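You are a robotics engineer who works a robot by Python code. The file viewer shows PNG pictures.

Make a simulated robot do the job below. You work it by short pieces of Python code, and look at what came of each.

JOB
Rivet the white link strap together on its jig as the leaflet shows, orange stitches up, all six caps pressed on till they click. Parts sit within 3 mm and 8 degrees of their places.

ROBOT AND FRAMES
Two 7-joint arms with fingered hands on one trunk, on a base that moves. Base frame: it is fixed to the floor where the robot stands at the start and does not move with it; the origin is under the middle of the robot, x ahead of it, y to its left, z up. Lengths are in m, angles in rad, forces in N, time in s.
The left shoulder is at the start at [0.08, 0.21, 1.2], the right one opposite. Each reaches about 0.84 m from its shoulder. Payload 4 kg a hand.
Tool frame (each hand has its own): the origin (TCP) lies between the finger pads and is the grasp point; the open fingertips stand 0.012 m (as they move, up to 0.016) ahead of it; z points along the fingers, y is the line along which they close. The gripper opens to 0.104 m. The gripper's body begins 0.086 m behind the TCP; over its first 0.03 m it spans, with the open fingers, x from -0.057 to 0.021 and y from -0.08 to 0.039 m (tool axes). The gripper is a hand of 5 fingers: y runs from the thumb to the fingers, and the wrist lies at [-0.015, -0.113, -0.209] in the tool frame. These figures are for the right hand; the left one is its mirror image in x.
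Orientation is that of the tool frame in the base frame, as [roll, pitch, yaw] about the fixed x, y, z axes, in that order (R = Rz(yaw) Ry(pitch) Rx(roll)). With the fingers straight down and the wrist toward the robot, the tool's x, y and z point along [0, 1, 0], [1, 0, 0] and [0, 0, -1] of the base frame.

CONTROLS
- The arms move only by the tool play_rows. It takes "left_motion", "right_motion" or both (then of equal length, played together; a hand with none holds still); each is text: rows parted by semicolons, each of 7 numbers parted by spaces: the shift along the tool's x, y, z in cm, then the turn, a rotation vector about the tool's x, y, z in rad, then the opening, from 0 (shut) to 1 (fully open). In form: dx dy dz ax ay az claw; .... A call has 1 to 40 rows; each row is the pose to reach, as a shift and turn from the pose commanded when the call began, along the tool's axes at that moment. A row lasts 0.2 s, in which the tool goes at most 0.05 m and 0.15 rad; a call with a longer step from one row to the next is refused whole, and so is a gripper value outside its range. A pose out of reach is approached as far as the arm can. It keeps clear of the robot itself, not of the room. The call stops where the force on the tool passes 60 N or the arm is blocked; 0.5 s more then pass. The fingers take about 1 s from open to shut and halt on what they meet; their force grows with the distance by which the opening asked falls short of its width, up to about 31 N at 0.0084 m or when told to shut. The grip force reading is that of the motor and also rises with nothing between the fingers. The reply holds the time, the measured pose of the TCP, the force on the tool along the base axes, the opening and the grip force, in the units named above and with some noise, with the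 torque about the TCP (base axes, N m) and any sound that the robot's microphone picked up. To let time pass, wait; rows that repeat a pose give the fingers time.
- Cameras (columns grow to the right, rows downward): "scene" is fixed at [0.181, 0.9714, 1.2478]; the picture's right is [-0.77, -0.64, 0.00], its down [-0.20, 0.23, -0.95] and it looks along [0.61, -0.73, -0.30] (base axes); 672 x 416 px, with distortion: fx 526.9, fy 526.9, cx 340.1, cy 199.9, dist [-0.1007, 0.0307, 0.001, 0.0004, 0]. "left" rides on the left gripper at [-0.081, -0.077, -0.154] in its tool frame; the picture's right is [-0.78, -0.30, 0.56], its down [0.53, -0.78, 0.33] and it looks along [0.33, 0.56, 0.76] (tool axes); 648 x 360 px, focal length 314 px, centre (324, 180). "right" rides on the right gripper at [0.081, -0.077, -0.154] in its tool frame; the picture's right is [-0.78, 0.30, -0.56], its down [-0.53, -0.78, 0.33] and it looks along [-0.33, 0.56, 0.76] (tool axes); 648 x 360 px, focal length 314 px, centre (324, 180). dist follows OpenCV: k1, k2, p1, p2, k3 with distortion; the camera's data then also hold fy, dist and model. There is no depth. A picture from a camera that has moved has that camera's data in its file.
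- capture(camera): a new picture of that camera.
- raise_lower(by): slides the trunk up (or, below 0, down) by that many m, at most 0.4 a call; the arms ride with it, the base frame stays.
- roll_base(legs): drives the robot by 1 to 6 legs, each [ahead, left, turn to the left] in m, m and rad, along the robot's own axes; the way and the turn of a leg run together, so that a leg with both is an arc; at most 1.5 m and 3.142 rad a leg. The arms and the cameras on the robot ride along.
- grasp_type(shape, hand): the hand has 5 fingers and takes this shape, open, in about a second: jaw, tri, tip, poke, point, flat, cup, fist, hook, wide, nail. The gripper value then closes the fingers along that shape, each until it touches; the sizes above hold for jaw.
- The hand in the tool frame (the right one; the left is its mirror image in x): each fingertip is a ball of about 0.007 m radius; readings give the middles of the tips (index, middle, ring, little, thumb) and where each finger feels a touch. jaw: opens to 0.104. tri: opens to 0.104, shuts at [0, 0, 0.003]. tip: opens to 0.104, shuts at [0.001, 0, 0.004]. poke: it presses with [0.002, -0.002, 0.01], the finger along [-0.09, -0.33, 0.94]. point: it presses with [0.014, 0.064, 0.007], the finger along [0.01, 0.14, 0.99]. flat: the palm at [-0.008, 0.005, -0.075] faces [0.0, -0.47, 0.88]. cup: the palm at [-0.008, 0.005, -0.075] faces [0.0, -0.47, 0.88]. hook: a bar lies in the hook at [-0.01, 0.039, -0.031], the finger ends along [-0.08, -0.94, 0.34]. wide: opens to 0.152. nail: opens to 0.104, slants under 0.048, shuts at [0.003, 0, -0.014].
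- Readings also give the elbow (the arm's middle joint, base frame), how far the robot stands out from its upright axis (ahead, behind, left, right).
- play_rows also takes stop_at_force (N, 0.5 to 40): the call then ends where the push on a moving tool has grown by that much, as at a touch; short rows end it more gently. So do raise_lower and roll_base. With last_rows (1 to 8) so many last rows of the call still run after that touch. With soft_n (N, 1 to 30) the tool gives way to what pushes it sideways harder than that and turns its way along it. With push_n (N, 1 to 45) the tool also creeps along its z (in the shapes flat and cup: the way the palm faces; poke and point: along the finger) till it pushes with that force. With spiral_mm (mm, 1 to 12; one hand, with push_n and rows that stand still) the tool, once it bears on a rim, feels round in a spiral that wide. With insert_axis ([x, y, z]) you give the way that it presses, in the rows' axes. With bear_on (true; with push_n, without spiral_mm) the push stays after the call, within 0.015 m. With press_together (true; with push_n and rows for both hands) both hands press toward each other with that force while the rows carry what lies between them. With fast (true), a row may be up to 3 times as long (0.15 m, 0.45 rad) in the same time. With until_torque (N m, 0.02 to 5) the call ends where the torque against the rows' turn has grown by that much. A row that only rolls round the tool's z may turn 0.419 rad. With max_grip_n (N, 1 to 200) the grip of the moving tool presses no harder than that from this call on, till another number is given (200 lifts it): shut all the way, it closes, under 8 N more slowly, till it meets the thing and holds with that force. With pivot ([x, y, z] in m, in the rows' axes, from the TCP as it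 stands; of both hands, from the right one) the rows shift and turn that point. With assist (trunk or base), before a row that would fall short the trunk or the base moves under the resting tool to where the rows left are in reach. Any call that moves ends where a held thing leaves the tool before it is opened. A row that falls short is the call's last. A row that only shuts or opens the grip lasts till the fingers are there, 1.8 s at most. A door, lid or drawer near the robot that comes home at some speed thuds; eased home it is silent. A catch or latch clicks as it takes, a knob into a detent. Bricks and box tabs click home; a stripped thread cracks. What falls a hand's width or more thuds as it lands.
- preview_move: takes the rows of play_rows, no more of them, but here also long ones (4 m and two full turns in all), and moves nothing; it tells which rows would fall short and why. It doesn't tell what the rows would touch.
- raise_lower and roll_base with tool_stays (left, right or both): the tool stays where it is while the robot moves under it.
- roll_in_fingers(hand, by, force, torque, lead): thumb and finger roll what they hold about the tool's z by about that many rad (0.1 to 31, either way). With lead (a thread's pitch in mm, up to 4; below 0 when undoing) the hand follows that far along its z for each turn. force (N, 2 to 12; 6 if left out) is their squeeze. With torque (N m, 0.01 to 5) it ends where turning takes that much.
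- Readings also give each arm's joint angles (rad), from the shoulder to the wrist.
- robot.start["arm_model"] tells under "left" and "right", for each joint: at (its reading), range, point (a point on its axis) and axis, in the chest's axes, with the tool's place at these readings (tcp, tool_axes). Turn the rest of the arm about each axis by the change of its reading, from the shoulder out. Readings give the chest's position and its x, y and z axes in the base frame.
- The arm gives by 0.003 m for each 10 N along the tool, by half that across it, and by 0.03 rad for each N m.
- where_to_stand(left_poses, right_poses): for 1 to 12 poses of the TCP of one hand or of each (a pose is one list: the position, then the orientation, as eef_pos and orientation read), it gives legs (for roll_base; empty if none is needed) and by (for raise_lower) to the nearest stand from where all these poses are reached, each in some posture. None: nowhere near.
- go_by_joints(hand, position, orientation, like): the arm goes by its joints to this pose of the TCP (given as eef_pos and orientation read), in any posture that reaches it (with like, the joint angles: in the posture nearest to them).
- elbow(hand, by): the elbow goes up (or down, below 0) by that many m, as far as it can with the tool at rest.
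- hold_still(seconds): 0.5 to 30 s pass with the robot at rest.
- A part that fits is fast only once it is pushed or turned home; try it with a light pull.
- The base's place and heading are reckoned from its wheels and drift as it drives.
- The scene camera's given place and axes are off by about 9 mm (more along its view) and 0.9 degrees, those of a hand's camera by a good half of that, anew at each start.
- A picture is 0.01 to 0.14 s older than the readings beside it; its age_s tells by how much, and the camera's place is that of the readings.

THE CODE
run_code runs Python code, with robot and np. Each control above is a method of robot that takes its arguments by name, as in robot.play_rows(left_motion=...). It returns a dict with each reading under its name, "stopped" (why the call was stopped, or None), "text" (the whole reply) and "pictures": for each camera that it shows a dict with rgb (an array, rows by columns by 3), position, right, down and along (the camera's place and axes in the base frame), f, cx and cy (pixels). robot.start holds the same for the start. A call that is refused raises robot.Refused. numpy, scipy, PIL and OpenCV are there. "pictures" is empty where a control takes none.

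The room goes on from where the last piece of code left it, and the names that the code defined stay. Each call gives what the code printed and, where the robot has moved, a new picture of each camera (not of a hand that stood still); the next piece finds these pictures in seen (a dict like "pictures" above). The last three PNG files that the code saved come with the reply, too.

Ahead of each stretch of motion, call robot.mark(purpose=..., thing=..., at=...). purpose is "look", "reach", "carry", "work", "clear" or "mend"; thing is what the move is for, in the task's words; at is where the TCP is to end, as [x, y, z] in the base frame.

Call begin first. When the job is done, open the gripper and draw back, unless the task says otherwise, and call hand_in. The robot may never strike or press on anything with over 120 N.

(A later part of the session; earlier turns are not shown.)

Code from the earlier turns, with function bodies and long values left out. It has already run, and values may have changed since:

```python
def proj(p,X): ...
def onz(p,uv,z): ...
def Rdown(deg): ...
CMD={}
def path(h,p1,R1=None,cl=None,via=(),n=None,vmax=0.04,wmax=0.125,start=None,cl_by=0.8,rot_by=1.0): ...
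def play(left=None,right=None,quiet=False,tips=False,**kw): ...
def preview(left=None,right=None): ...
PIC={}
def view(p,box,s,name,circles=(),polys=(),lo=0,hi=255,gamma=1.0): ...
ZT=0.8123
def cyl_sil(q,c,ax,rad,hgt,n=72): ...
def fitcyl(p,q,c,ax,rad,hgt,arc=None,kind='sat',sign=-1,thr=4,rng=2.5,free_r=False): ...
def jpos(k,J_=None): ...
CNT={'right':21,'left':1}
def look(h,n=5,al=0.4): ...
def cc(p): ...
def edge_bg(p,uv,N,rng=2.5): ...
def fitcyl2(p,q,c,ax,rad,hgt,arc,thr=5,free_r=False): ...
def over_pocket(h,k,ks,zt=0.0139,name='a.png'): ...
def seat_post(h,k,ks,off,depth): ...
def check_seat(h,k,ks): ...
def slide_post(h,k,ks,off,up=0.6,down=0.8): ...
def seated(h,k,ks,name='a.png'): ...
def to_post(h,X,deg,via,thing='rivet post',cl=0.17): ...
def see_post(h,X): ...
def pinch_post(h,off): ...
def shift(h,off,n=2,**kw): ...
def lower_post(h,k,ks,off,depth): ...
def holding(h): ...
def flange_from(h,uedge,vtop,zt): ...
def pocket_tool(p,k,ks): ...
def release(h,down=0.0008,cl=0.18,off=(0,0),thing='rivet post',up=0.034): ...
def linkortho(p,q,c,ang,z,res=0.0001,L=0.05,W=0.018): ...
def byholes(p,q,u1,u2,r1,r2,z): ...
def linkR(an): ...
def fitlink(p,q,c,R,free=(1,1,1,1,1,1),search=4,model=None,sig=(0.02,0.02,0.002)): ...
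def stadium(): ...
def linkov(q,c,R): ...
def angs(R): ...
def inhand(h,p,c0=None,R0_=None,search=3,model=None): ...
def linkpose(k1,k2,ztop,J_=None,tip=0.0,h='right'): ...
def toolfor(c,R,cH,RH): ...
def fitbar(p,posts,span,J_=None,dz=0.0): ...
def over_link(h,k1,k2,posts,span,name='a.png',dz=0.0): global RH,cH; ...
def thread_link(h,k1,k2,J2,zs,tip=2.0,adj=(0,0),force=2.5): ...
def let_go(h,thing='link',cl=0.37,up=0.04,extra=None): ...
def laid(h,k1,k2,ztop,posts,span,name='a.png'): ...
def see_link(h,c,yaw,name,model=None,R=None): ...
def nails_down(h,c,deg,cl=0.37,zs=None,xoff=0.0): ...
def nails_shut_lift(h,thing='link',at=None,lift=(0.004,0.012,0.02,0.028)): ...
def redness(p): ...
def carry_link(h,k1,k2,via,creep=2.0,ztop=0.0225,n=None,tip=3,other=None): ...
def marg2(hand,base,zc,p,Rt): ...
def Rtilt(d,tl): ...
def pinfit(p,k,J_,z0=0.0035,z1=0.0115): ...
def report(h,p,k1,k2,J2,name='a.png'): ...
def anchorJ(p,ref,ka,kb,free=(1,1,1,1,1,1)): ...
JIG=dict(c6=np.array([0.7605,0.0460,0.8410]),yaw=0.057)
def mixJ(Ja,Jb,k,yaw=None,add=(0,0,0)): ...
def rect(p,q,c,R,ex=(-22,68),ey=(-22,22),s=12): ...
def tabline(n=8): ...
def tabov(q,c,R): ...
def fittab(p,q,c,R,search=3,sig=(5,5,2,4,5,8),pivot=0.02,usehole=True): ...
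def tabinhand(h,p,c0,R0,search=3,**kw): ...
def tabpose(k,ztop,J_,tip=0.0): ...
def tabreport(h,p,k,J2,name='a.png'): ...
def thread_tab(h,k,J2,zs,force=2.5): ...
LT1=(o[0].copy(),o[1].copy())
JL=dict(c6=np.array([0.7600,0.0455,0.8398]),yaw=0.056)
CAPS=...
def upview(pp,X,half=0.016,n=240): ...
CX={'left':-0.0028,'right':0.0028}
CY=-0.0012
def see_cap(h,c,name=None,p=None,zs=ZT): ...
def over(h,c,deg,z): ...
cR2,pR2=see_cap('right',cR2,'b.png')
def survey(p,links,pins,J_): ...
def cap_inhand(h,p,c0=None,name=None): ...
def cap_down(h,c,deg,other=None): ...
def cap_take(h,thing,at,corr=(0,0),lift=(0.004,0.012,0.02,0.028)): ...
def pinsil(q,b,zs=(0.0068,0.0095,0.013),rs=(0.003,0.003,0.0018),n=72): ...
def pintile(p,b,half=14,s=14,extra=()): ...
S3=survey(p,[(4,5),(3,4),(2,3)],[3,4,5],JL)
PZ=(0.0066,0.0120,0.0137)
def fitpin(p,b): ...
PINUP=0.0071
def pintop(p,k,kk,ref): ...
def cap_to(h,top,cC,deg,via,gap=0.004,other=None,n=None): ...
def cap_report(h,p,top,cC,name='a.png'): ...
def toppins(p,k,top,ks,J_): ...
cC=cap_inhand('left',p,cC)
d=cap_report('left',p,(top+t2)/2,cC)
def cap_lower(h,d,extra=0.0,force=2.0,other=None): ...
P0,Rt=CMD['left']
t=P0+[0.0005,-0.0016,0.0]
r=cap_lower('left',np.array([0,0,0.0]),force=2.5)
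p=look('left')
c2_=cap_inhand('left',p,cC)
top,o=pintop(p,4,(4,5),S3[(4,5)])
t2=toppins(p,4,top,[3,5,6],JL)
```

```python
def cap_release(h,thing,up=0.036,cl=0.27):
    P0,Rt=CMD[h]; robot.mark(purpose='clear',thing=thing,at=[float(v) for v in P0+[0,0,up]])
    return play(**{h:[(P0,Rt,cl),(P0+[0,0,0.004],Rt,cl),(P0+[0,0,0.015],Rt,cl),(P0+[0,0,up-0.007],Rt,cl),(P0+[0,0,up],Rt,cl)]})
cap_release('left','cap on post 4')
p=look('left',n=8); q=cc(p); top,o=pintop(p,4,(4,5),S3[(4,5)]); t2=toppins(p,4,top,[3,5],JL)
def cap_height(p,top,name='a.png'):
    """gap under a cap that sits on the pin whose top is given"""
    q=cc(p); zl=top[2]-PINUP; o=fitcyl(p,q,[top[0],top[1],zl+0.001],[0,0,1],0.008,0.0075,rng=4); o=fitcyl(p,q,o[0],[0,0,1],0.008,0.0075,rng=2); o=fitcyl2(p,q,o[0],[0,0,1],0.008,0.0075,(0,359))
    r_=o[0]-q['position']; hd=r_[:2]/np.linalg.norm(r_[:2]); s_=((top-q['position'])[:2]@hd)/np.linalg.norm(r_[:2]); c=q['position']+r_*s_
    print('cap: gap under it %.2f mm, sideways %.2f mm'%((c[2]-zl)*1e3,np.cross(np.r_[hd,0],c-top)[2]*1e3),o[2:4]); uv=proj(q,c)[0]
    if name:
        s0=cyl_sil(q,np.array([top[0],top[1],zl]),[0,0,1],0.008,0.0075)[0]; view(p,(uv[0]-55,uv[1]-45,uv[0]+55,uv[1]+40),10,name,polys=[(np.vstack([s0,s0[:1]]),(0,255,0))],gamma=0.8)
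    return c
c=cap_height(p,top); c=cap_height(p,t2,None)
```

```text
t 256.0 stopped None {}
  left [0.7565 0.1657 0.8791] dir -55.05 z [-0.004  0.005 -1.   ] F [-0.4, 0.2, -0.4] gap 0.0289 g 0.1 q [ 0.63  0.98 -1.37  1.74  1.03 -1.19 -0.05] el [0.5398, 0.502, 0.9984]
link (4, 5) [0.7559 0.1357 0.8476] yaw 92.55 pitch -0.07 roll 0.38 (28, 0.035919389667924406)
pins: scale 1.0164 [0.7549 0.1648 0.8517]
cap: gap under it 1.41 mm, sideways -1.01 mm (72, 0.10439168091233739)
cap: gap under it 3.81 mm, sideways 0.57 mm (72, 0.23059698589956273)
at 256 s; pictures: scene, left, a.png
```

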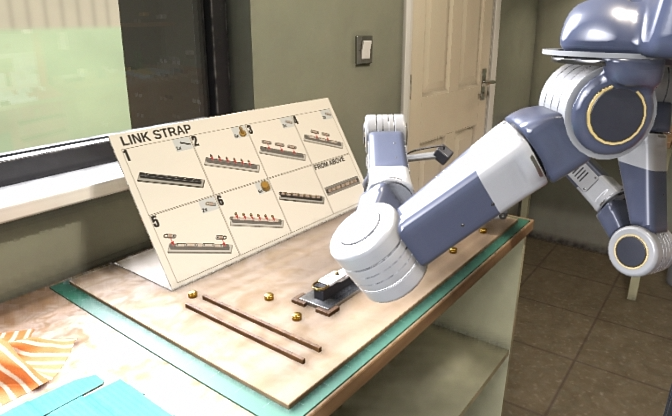

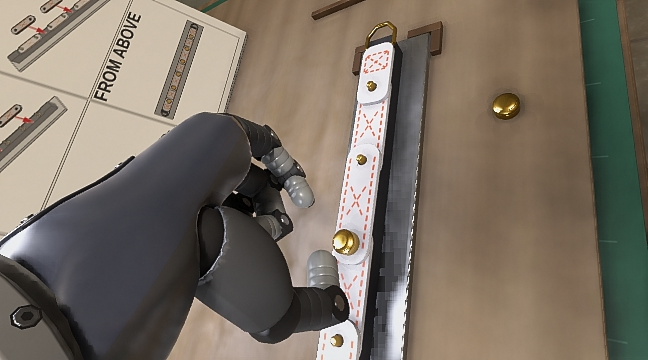

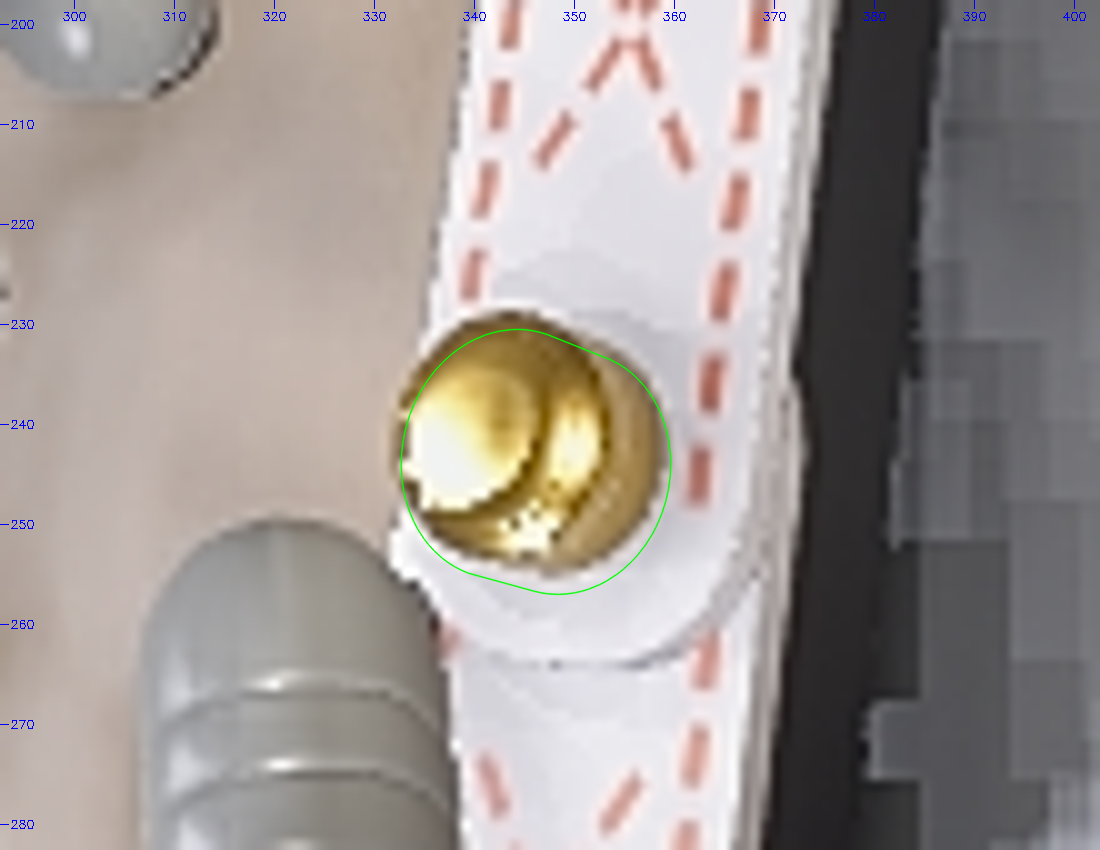

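```python
pC4=p
qq=cc(PIC['L36']); print('rail ends near L3',[onz(qq,uv,ZT+0.007).round(4) for uv in ((349,43),(351,17),(146,104),(155,82))])
cL2,_=see_cap('left',CAPS['L2'],p=PIC['L31'])
tl_,Rl=over('left',cL2,-10,0.843)
wl=path('left',tl_,Rl,0.27,via=[[0.775,0.26,0.90],tl_+[0,-0.02,0.05]])
t,Rt=over('right',cR2,10,ZT-0.0072+0.003); P0=CMD['right'][0]; wr=path('right',t,Rt,0.27,via=[[t[0],t[1],P0[2]-0.012]],n=6)
robot.mark(purpose='reach',thing='caps for posts 3 and 6',at=[float(v) for v in t])
play(left=wl+wl[-1:],right=wr)
cL2,_=see_cap('left',cL2,'a.png')
p=look('right'); c_=cap_inhand('right',p,[CX['right'],CY,CMD['right'][0][2]-ZT],'b.png')
```

```text
rail ends near L3 [array([0.905 , 0.5146, 0.8193]), array([0.9042, 0.5488, 0.8193]), array([0.6452, 0.5012, 0.8193]), array([0.6444, 0.5359, 0.8193])]
left cap [0.8178 0.4357 0.8123] (72, 0.20049175428770194) [0.8178 0.4357 0.8123] (71, 0.19147437622042657)
t 259.0 stopped None {}
  left [0.82   0.4388 0.8404] dir -10.13 z [ 0.    -0.003 -1.   ] F [-0.5, 0.1, 1.0] gap 0.0289 g 0.1 q [ 1.14  0.89 -1.32  1.58  0.85 -1.12  0.04] el [0.4256, 0.5533, 0.9774]
  right [ 0.6777 -0.0907  0.8093] dir 9.64 z [ 0.003  0.005 -1.   ] F [0.2, -0.4, 1.1] gap 0.0295 g 0.1 q [ 1.06 -0.31 -0.65  2.19  0.16 -1.39 -0.57] el [0.3207, -0.0051, 0.8924]
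left cap [0.8183 0.4371 0.8123] (72, 0.14949301822320019) [0.8182 0.4371 0.8123] (69, 0.10817344319816968)
cap in tool mm [ 2.93 -2.24 -3.95] [ 3.42 -2.2  -3.95] (67, 0.31653660301805026) (68, 0.1498841641743507)
at 259 s; pictures: scene, right, left, a.png, b.png
```

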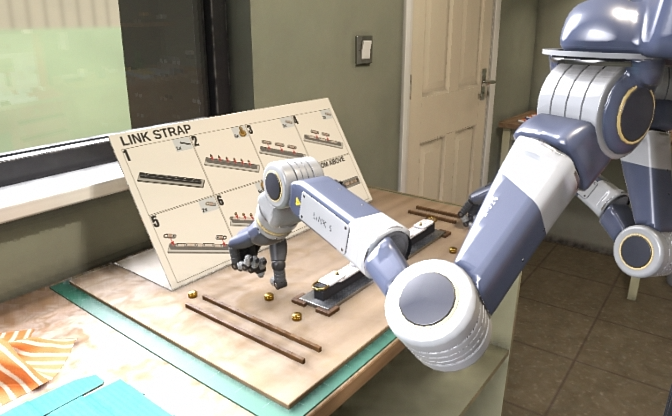

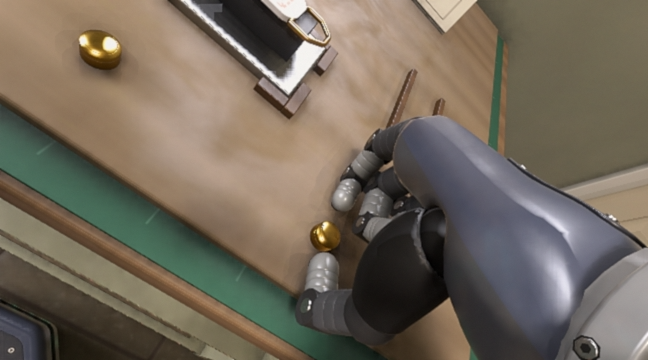

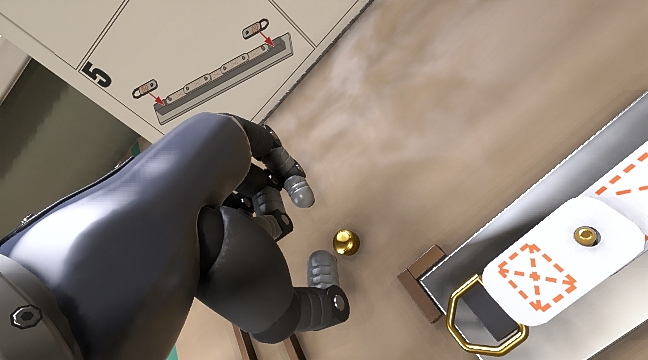

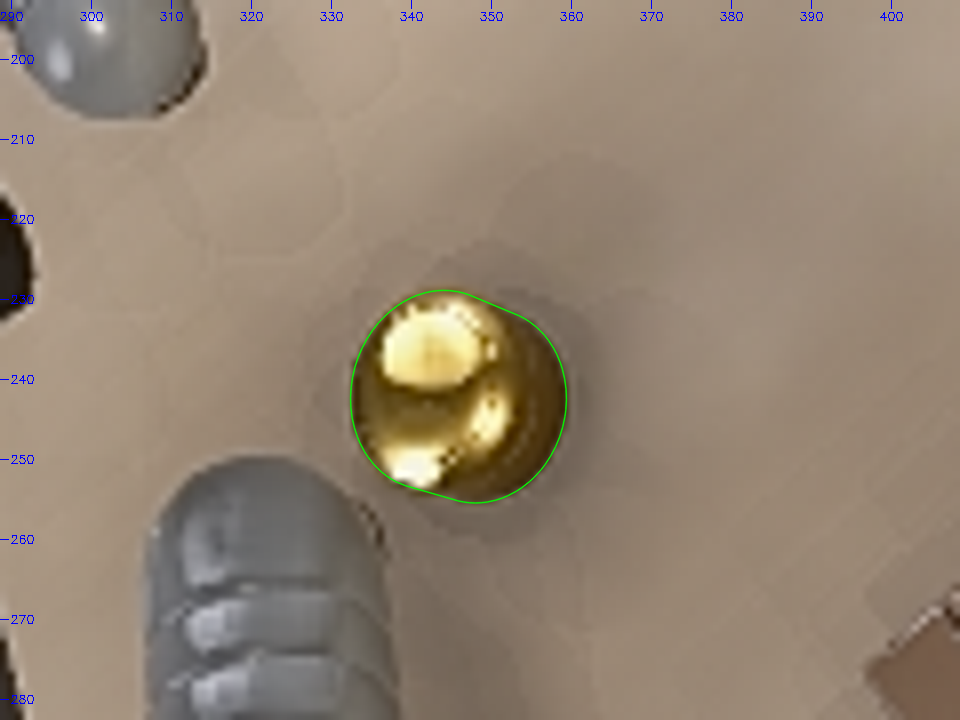

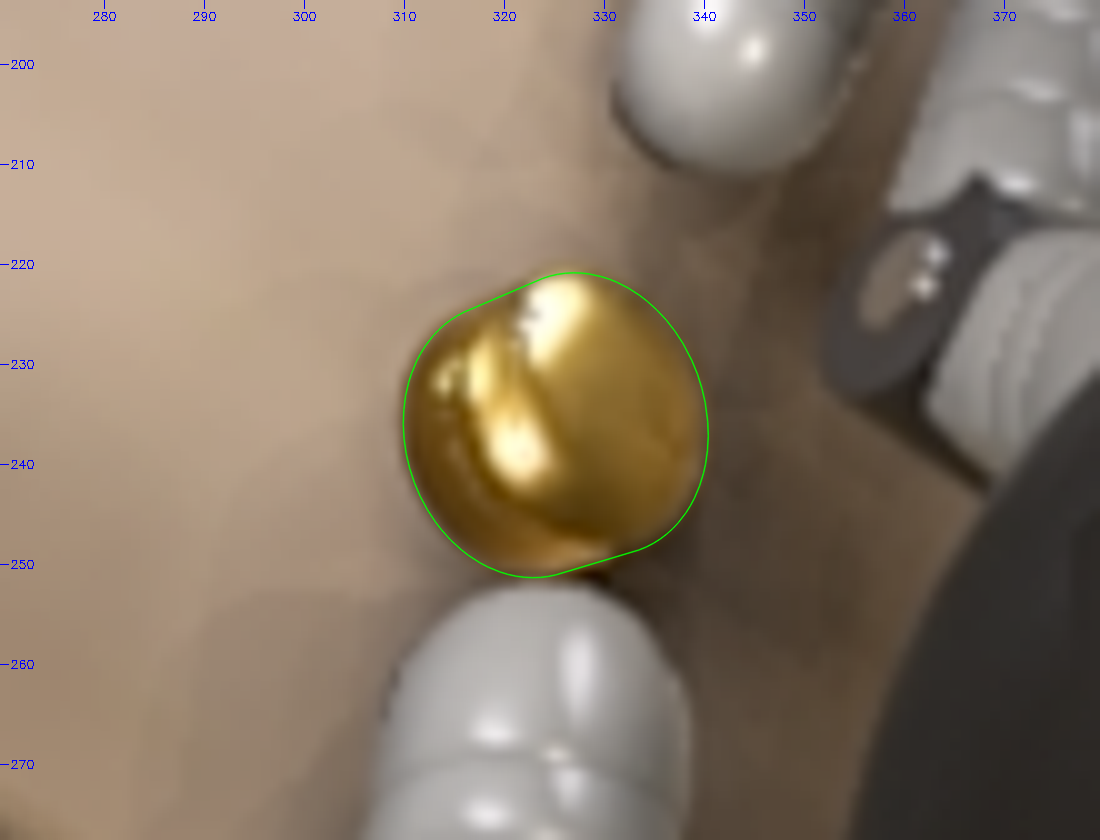

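```python
ok=cap_take('right','cap for post 6',jpos(6)+[0,0,0.002],corr=(0.0002,-0.0009),lift=(0.004,0.012,0.02))
p=look('right'); cCr=cap_inhand('right',p,None,'b.png')
if ok:
    top6=np.array([0.7608,0.046,0.8542]); Rt=Rdown(3); t=top6+[0,0,0.010]-Rt@cCr
    wr=path('right',t,Rt,0.0,via=[[0.68,-0.075,0.875],t+[-0.01,-0.015,0.03]],rot_by=0.85)
    tl_,Rl=over('left',cL2,-10,ZT-0.0072+0.003); P0=CMD['left'][0]; wl=path('left',tl_,Rl,0.27,via=[[tl_[0],tl_[1],P0[2]-0.012]],n=len(wr))
    play(left=wl,right=wr+wr[-1:])
    p=look('right'); cCr=cap_inhand('right',p,cCr); d=cap_report('right',p,top6,cCr)
    pl=look('left'); cl_=cap_inhand('left',pl,[CX['left'],CY,CMD['left'][0][2]-ZT])
```

```text
t 260.2 stopped None {'right_touch': [[0.0058, 0.017, -0.0069], None, None, None, [0.0004, -0.0232, -0.0079]]}
  right [ 0.6766 -0.0904  0.8043] dir 9.52 z [ 0.006  0.004 -1.   ] F [1.9, -1.0, 3.6] gap 0.0295 g 0.0 q [ 1.06 -0.32 -0.64  2.18  0.17 -1.37 -0.59] el [0.3171, -0.0024, 0.8951]
t 261.3 stopped None {'right_touch': [[0.0049, 0.0092, -0.0104], None, None, None, [0.0018, -0.011, -0.0135]]}
  right [ 0.6768 -0.0916  0.8048] dir 9.64 z [ 0.004  0.007 -1.   ] F [0.9, 0.0, 2.0] gap 0.0122 g 4.9 q [ 1.06 -0.32 -0.64  2.19  0.17 -1.38 -0.58] el [0.3187, -0.0055, 0.8936]
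    [[0.0033, 0.012, -0.0139], [-0.009, -0.0033, -0.0473], [-0.0254, -0.0073, -0.0562], [-0.036, -0.0081, -0.0624], [0.0028, -0.0161, -0.0151]]
t 262.4 stopped None {'right_touch': [[0.0032, 0.0062, -0.0129], None, None, None, [0.0027, -0.0084, -0.0152]]}
  right [ 0.6765 -0.0913  0.823 ] dir 9.75 z [ 0.     0.003 -1.   ] F [0.1, -0.5, -0.6] gap 0.011 g 4.6 q [ 1.05 -0.27 -0.67  2.23  0.16 -1.45 -0.53] el [0.323, -0.014, 0.8876]
    [[0.0033, 0.012, -0.0139], [-0.0091, -0.0028, -0.056], [-0.0253, -0.0056, -0.0631], [-0.0363, -0.0058, -0.0689], [0.0037, -0.0147, -0.0147]]
cap in tool mm [ 3.37 -1.92 -7.2 ] [ 3.34 -1.72 -7.2 ] (42, 0.21437115347108332) (56, 0.227556431677976)
t 264.3 stopped None {'right_touch': [[0.0035, 0.0067, -0.0135], None, None, None, [0.0032, -0.0094, -0.0153]]}
  left [0.8199 0.4392 0.8074] dir -10.13 z [ 0.    -0.003 -1.   ] F [0.3, 0.4, -0.4] gap 0.0289 g 0.1 q [ 1.15  0.84 -1.37  1.53  0.82 -1.04  0.01] el [0.4213, 0.5436, 0.9699]
  right [0.7631 0.0444 0.8566] dir 3.56 z [-0.002 -0.002 -1.   ] F [0.7, 0.1, -0.4] gap 0.011 g 5.2 q [ 0.53  0.4  -1.04  1.96  0.01 -1.6   0.57] el [0.4793, -0.1541, 0.8914]
cap in tool mm [ 4.26 -1.22 -7.2 ] [ 3.47 -1.77 -7.2 ] (43, 0.24440059034437542) (57, 0.20986018191170963)
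pin top from cap bottom (base mm) [-0.2  -0.94 -9.7 ]
cap in tool mm [-3.15 -2.97 -4.47] [-3.23 -2.95 -4.47] (71, 0.2037878568620924) (62, 0.21682866868037506)
at 264 s; pictures: scene, right, left, b.png, a.png
```

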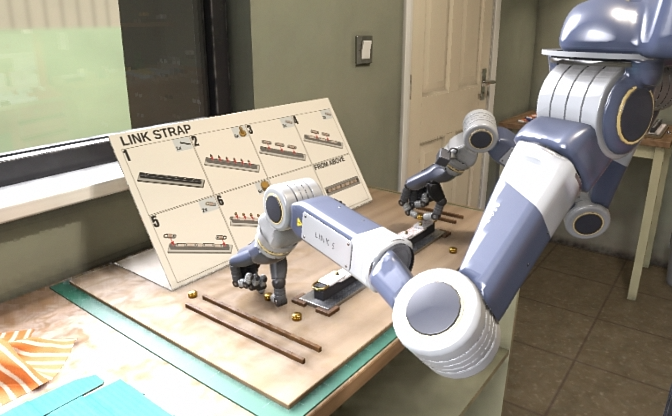

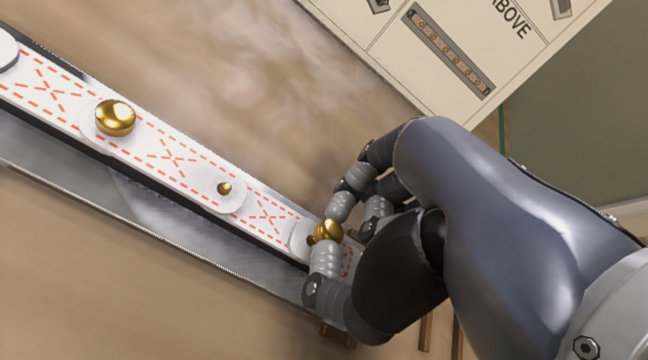

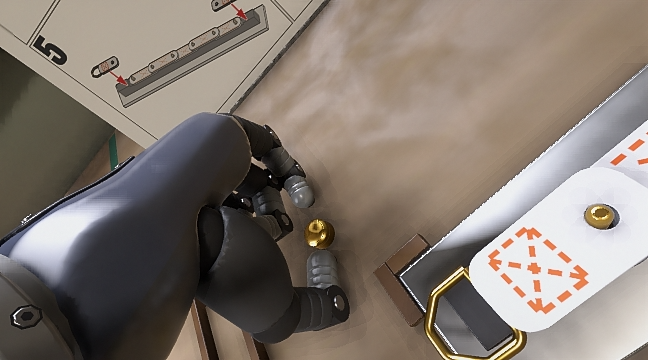

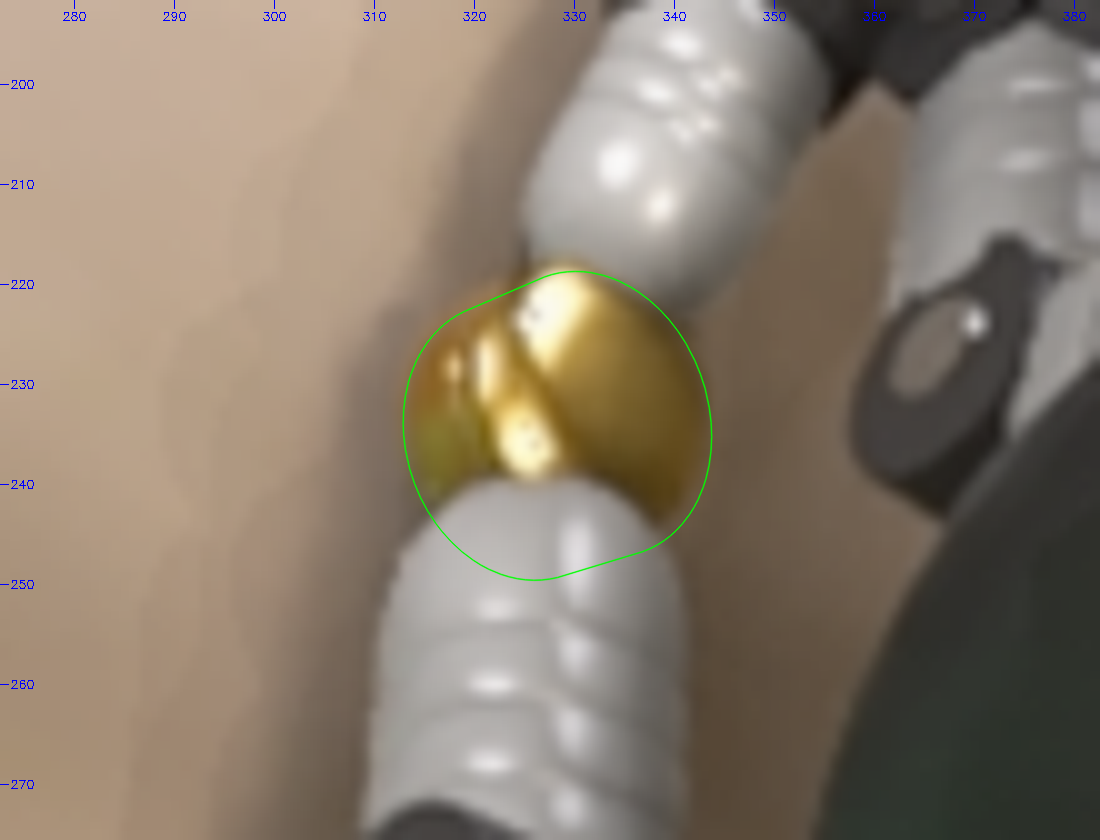

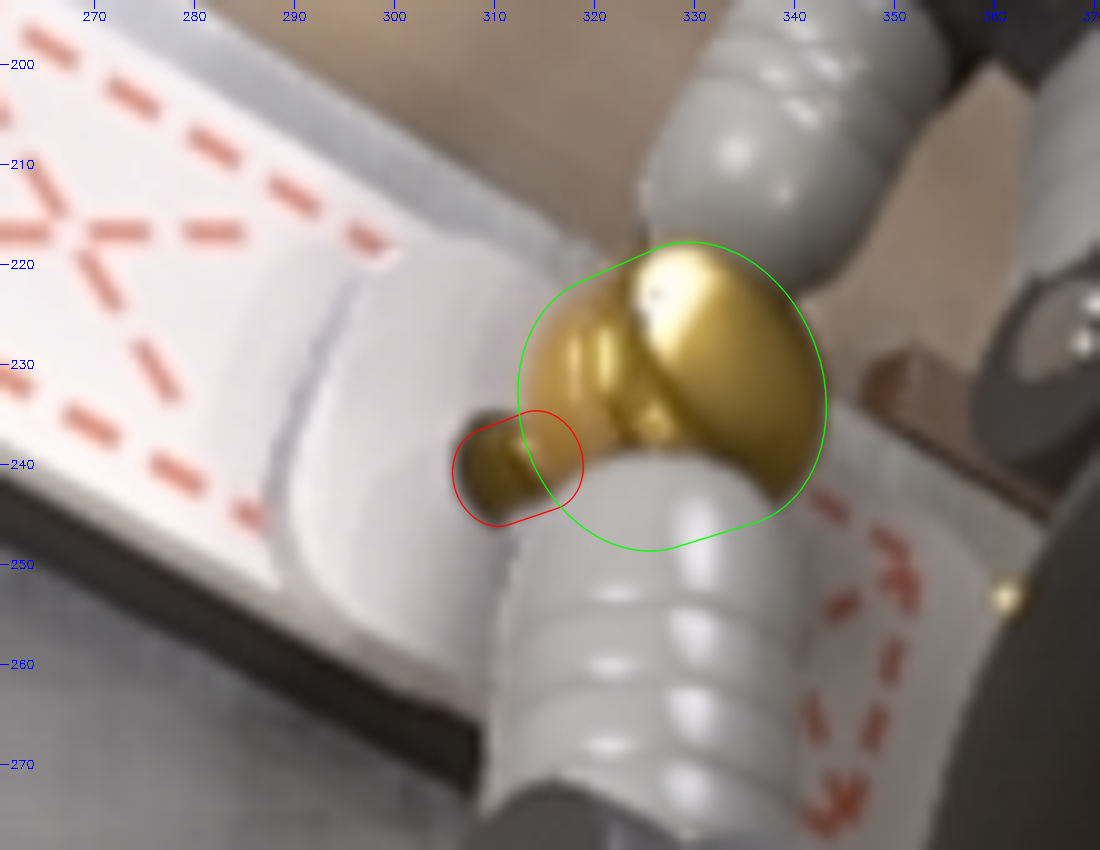

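```python
def anchors(p,links,J_):
    q=cc(p); A={}
    for kk in links:
        c,R=linkpose(*kk,0.0033 if kk[0]%2 else 0.0066,J_); o=fitlink(p,q,c,R,search=3); A[kk]=(o[0],o[1]); print('link',kk,o[0],angs(o[1]),o[2:])
    return A
def moved(p,A):
    """how far the anchored links seem to have moved in this picture (turn held)"""
    q=cc(p); D=[]
    for kk,(c,R) in A.items():
        o=fitlink(p,q,c,R,search=3); o=fitlink(p,q,o[0],R,search=0,free=(1,1,1,0,0,0)); D.append(o[0]-c)
    print('anchors moved',(np.array(D)*1000).round(2).tolist()); return np.mean(D,0)
def ontop(p,top,z):
    """the same sight line, with the pin's top at height z"""
    q=cc(p); m=top-[0,0,0.005]; return onz(q,proj(q,m)[0],z-0.005)+[0,0,0.005]
A=anchors(p,[(5,6),(4,5)],JIG)
ztop=np.mean([A[(5,6)][0][2]+0.0034,A[(4,5)][0][2]])+PINUP
top6b=ontop(p,top6+[0.0001,0,0],ztop); print(top6b,'hole of 5-6',A[(5,6)][0]+A[(5,6)][1]@[-0.03,0,0])
cCr=np.array([0.00345,-0.00145,-0.0072])
def cap_near(h,top,cC,gap=0.0015):
    P0,Rt=CMD[h]; t=top+[0,0,gap]-Rt@cC; print('step',((t-P0)*1000).round(2)); dz=t[2]-P0[2]
    return play(**{h:[(np.r_[P0[:2]+(t-P0)[:2]*a,P0[2]+dz*b],Rt,0.0) for a,b in ((0.7,0.3),(1,0.7),(1,1),(1,1))]})
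cap_near('right',top6b,cCr)
p=look('right'); c2_=cap_inhand('right',p,cCr); top=top6b+moved(p,A); d=cap_report('right',p,top,cCr)
```

```text
link (5, 6) [0.7606 0.076  0.8437] yaw 92.80 pitch -0.07 roll 0.10 (23, 0.10657091356497972)
link (4, 5) [0.7566 0.1368 0.8488] yaw 92.64 pitch 0.40 roll 0.64 (29, 0.05330504549091586)
[0.7605 0.0464 0.855 ] hole of 5-6 [0.7621 0.0461 0.8438]
step [-0.58 -0.15 -7.37]
t 265.3 stopped None {'right_touch': [[0.0038, 0.0077, -0.0136], None, None, None, [0.0028, -0.0087, -0.0147]]}
  right [0.7621 0.0442 0.8487] dir 3.05 z [-0.003 -0.    -1.   ] F [0.2, -0.2, 0.3] gap 0.011 g 4.9 q [ 0.54  0.37 -1.05  1.95 -0.02 -1.58  0.58] el [0.4668, -0.1504, 0.8883]
cap in tool mm [ 3.39 -1.84 -7.2 ] [ 3.48 -1.85 -7.2 ] (47, 0.2786793574318787) (56, 0.20017952090457525)
anchors moved [[0.31, -0.42, -0.71], [-0.16, -0.42, -0.64]]
pin top from cap bottom (base mm) [ 0.09 -0.69 -1.99]
at 265 s; pictures: scene, right, a.png
```

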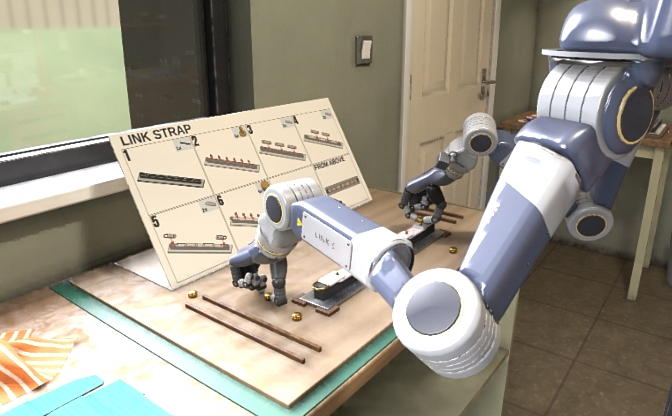

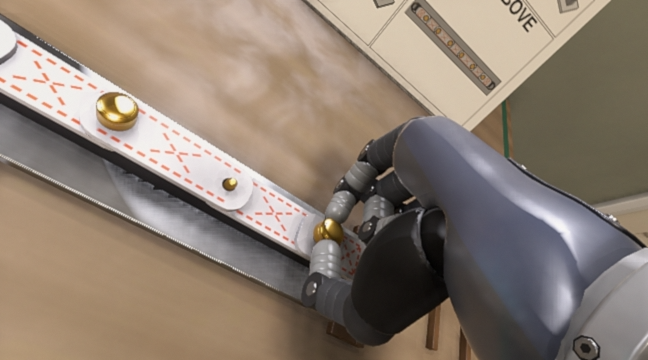

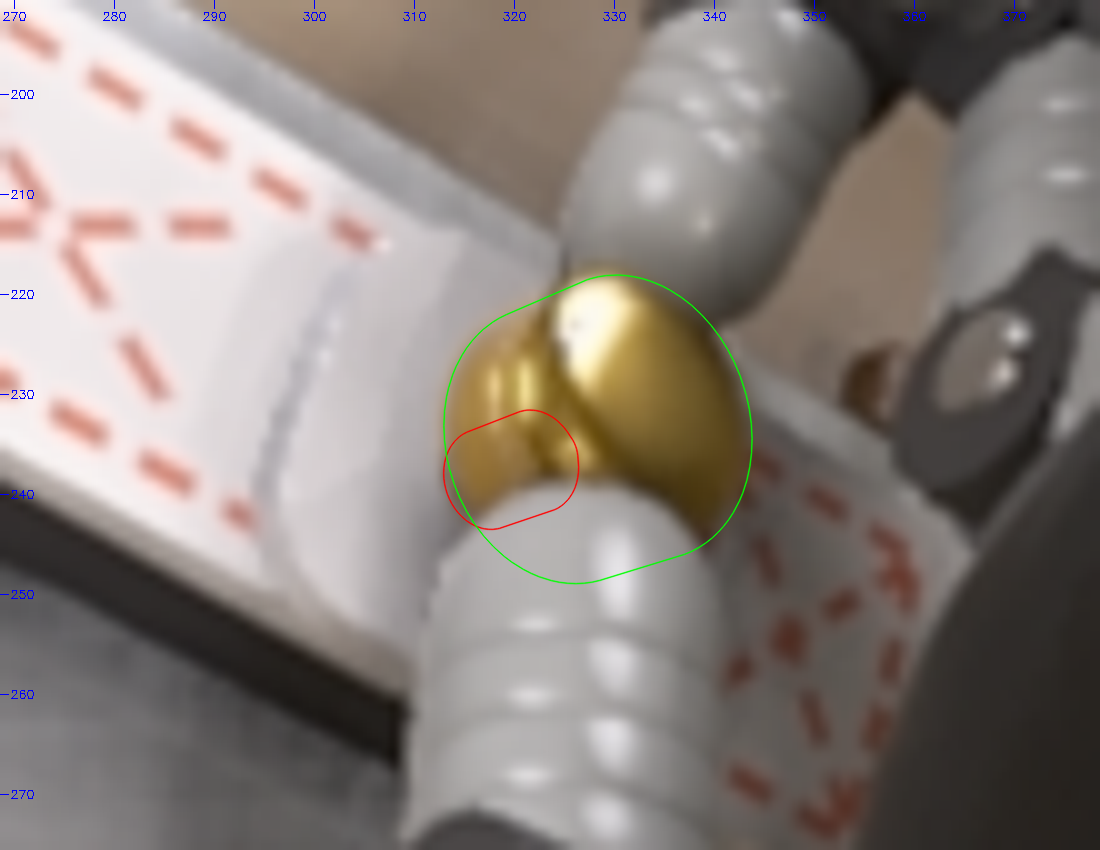

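```python
r=cap_lower('right',np.array([0.0005,-0.0008,-0.002]),extra=-0.0015,force=2.5)
p=look('right'); c2_=cap_inhand('right',p,cCr); top=top6b+moved(p,A); d=cap_report('right',p,top,c2_)
```

```text
t 266.8 stopped None {'right_touch': [[0.0032, 0.0064, -0.0128], None, None, None, [0.0024, -0.0092, -0.0153]]}
  right [0.7633 0.0409 0.8414] dir 3.05 z [-0.001 -0.    -1.   ] F [-0.2, 0.5, 1.9] gap 0.011 g 5.1 q [ 0.56  0.35 -1.06  1.94 -0.03 -1.55  0.56] el [0.4621, -0.1481, 0.8857]
    [[0.0028, 0.0128, -0.0136], [-0.0091, -0.0028, -0.056], [-0.0251, -0.0053, -0.0643], [-0.0363, -0.0058, -0.0689], [0.0037, -0.0147, -0.0147]]
went down 7.6 of 7.6 mm
cap in tool mm [ 3.22 -0.78 -7.2 ] [ 3.57 -1.18 -7.2 ] (53, 0.29370520845693027) (53, 0.2848278237813169)
anchors moved [[0.72, 0.37, -1.87], [0.31, 0.38, -1.81]]
pin top from cap bottom (base mm) [-0.67  1.39  4.42]
at 267 s; pictures: scene, right, a.png
```

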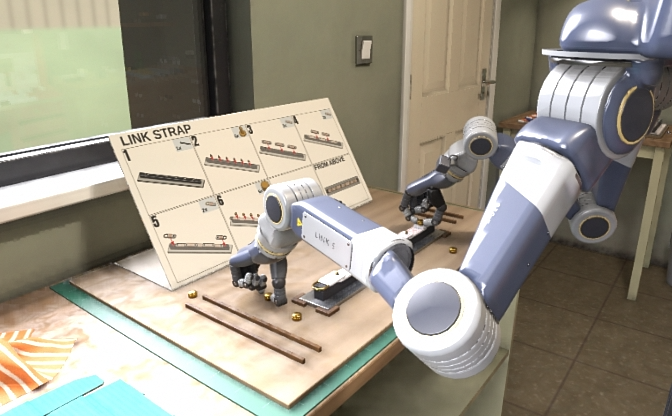

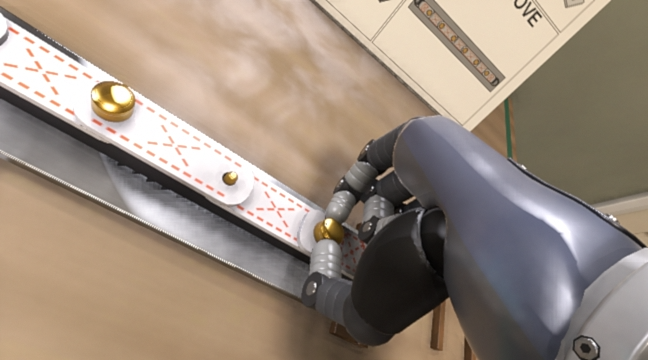

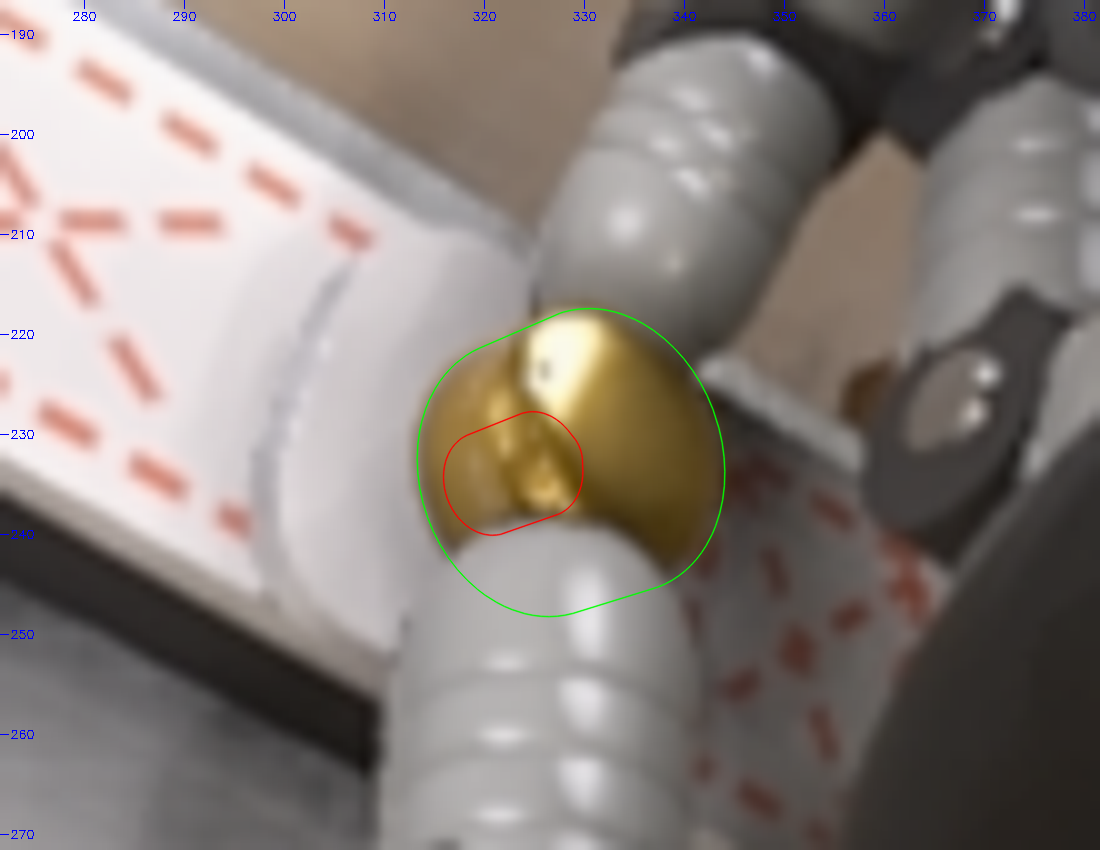

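```python
cap_release('right','cap on post 6')
p=look('right'); top=top6b+moved(p,A); c=cap_height(p,top); pC6=p
cR1,_=see_cap('right',CAPS['R1'],p=PIC['R%d'%(CNT['right']-5)])
robot.mark(purpose='reach',thing='cap for post 1',at=[0.820,0.438,0.805])
ok=cap_take('left','cap for post 1',jpos(1)+[0,0,0.002],corr=(-0.0003,-0.0015),lift=(0.004,0.012,0.02))
pl=look('left'); cCl=cap_inhand('left',pl,None,'b.png')
```

```text
t 269.7 stopped None {}
  right [0.7635 0.0423 0.8771] dir 3.05 z [-0.003 -0.    -1.   ] F [0.2, 0.5, -0.3] gap 0.0287 g 0.1 q [ 0.49  0.46 -1.    1.98  0.04 -1.68  0.59] el [0.494, -0.1565, 0.8961]
anchors moved [[-0.45, -0.14, 0.42], [-0.48, -0.34, -0.33]]
cap: gap under it 4.20 mm, sideways -0.04 mm (72, 0.19168250058928238)
right cap [0.6724 0.0554 0.8123] (69, 0.3166660682551337) [0.6723 0.0552 0.8123] (63, 0.1822030048889761)
t 270.9 stopped None {'left_touch': [[-0.0071, 0.0174, -0.0079], None, None, None, None]}
  left [0.8179 0.4409 0.8048] dir -10.13 z [ 0.005 -0.006 -1.   ] F [0.4, -1.0, 2.8] gap 0.0286 g 0.0 q [ 1.16  0.83 -1.37  1.53  0.82 -1.04  0.  ] el [0.4195, 0.5457, 0.9673]
t 272.0 stopped None {'left_touch': [[-0.0047, 0.0126, -0.01], None, None, None, [-0.0019, -0.0102, -0.0132]]}
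  left [0.816  0.4398 0.8041] dir -10.01 z [ 0.003 -0.006 -1.   ] F [0.9, 0.1, 2.7] gap 0.013 g 5.2 q [ 1.16  0.83 -1.37  1.53  0.81 -1.04  0.  ] el [0.4175, 0.5415, 0.9671]
    [[-0.0028, 0.0132, -0.0144], [0.0085, -0.0044, -0.048], [0.0245, -0.0071, -0.056], [0.0372, -0.0077, -0.0618], [-0.0019, -0.0148, -0.0151]]
t 273.1 stopped None {'left_touch': [[-0.0035, 0.0077, -0.0131], None, None, None, [-0.0031, -0.0086, -0.0156]]}
  left [0.8186 0.4392 0.8224] dir -10.13 z [-0.002 -0.003 -1.   ] F [0.9, -0.6, -0.2] gap 0.0115 g 4.6 q [ 1.15  0.86 -1.34  1.56  0.83 -1.09  0.03] el [0.4248, 0.5479, 0.97]
    [[-0.003, 0.0118, -0.0145], [0.0084, -0.004, -0.0574], [0.0245, -0.0063, -0.0631], [0.0363, -0.0078, -0.0684], [-0.0019, -0.0148, -0.0151]]
cap in tool mm [-3.13 -1.53 -7.2 ] [-3.11 -1.37 -7.2 ] (57, 0.2682043259116851) (55, 0.20044612694044872)
at 273 s; pictures: scene, right, left, a.png, b.png
```

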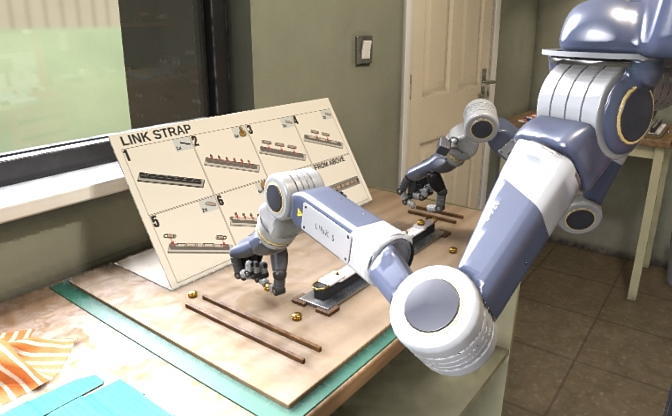

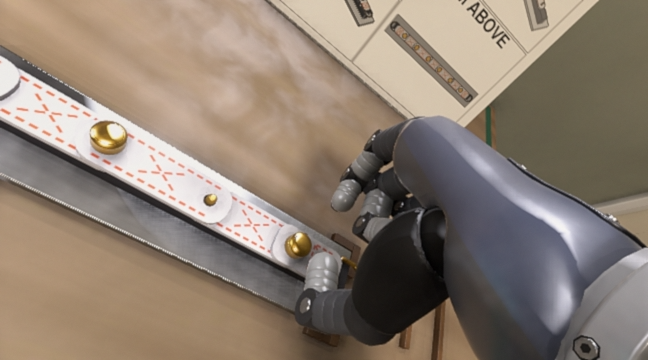

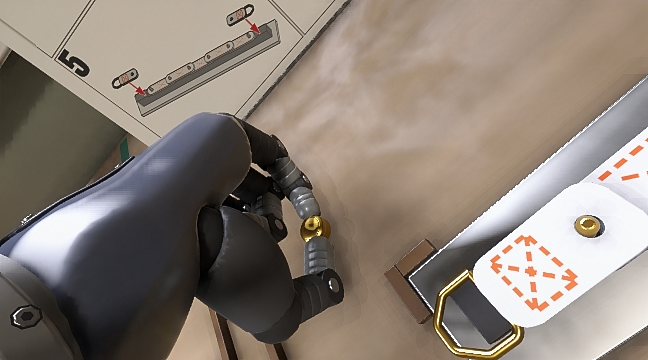

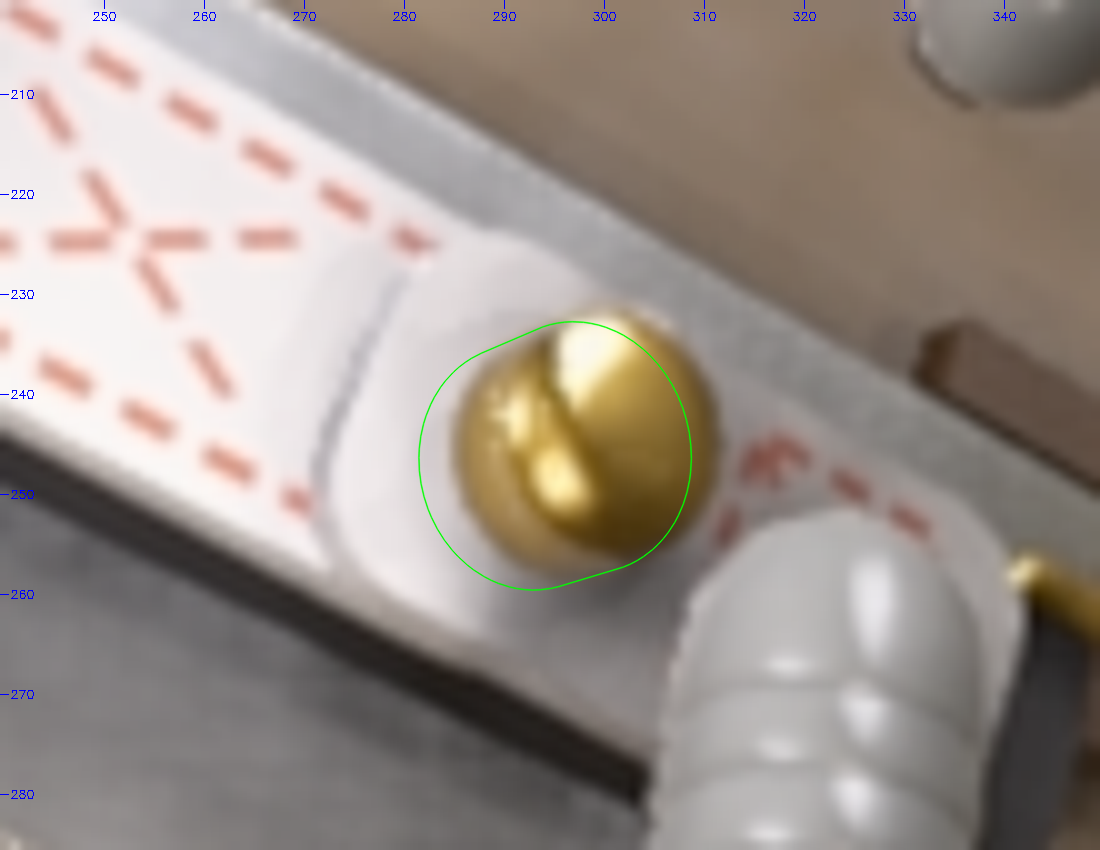

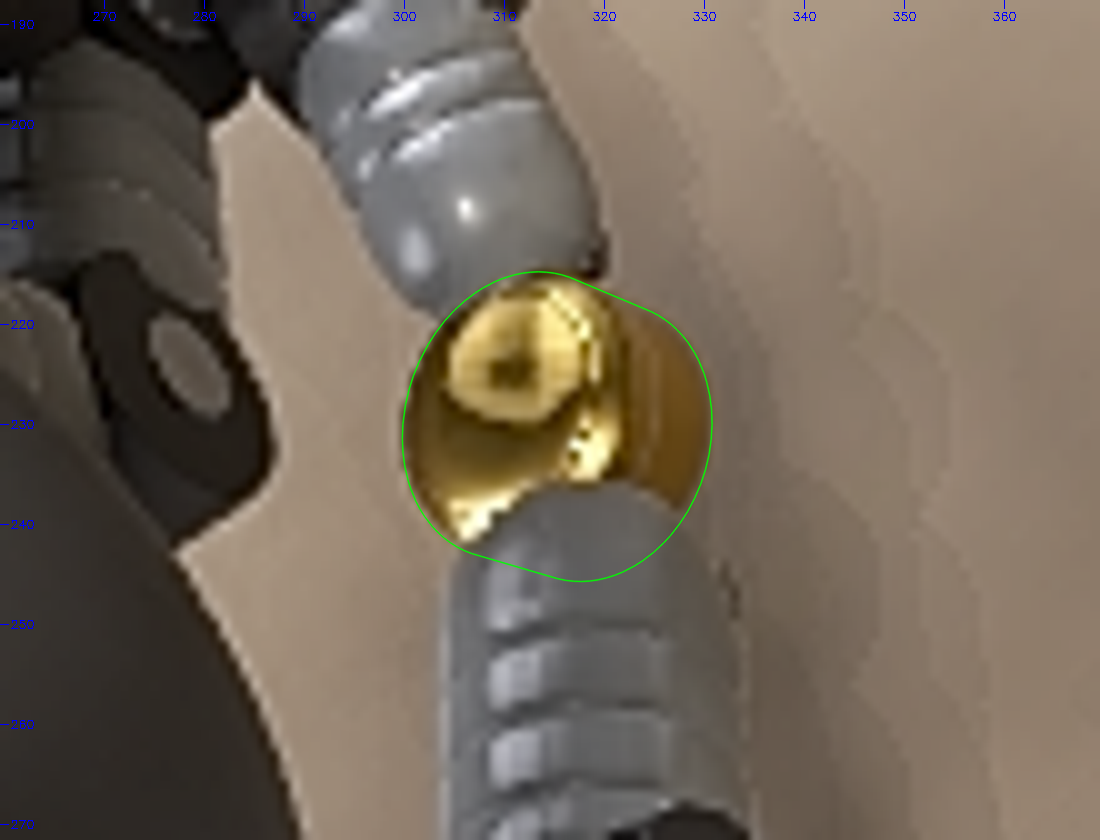

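```python
ql=cc(pl); oT=fittab(pl,ql,*LT1,search=4); print('tab',oT[0],angs(oT[1]),oT[2:]); b1=fitpin(pl,fitpin(pl,oT[0]-[0,0,0.0066])); print('pin1 from hole',(b1-oT[0])*1000)
top1=b1+[0,0,PZ[2]]; top1[2]=max(top1[2],0.8535)
Rl=Rdown(-35); t=top1+[0,0,0.0105]-Rl@cCl
wl=path('left',t,Rl,0.0,via=[[0.815,0.435,0.875],t+[0.01,0.012,0.03]],rot_by=0.85)
tr_,Rr=over('right',cR1,0,0.843); wr=path('right',tr_,Rr,0.27,via=[[0.70,0.05,0.89]],n=len(wl))
print(len(wl),preview(left=wl,right=wr))
play(left=wl+wl[-1:],right=wr)
pl=look('left'); cCl=cap_inhand('left',pl,cCl); Al=anchors(pl,[(1,2),(2,3)],JL); d=cap_report('left',pl,top1,cCl)
cR1,_=see_cap('right',cR1,'b.png')
```

```text
tab [0.7411 0.3452 0.8467] yaw 93.52 pitch 0.69 roll -1.41 (11, 68, 0.1)
pin1 from hole [-0.0052  1.2654 -6.6   ]
6 every row is in reach
left fingertips at the last pose, as now bent (base frame): [[0.753, 0.339, 0.87], [0.747, 0.357, 0.913], [0.755, 0.372, 0.919], [0.76, 0.382, 0.924], [0.731, 0.355, 0.871]]
right fingertips at the last pose, as now bent (base frame): [[0.694, 0.055, 0.857], [0.669, 0.044, 0.891], [0.666, 0.028, 0.899], [0.665, 0.017, 0.905], [0.651, 0.055, 0.858]]
t 275.0 stopped None {'left_touch': [[-0.0031, 0.0063, -0.0137], None, None, None, [-0.0034, -0.0088, -0.0151]]}
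  left [0.7446 0.3491 0.8557] dir -34.94 z [ 0.001  0.004 -1.   ] F [-0.7, -0.1, -0.4] gap 0.0114 g 5.1 q [ 1.24  0.86 -1.45  1.85  1.02 -1.21 -0.21] el [0.4023, 0.5504, 0.9759]
  right [0.6737 0.0517 0.841 ] dir 0.13 z [-0.002 -0.005 -1.   ] F [0.3, -0.1, 0.0] gap 0.0286 g 0.1 q [ 0.69 -0.11 -1.21  2.17 -0.42 -1.55  0.42] el [0.3471, -0.0792, 0.8771]
cap in tool mm [-3.06 -1.59 -7.2 ] [-3.18 -1.42 -7.2 ] (57, 0.47883922992858174) (58, 0.29378472264339195)
link (1, 2) [0.7433 0.3143 0.8439] yaw 93.31 pitch -0.12 roll 0.53 (21, 0.05090701050126256)
link (2, 3) [0.7476 0.2528 0.847 ] yaw 93.13 pitch -0.38 roll 0.05 (30, 0.04693427050369792)
pin top from cap bottom (base mm) [ -0.4   -0.32 -10.13]
right cap [0.6737 0.056  0.8123] (68, 0.3495601711547479) [0.6733 0.0559 0.8123] (72, 0.18570305042161592)
at 275 s; pictures: scene, right, left, a.png, b.png
```

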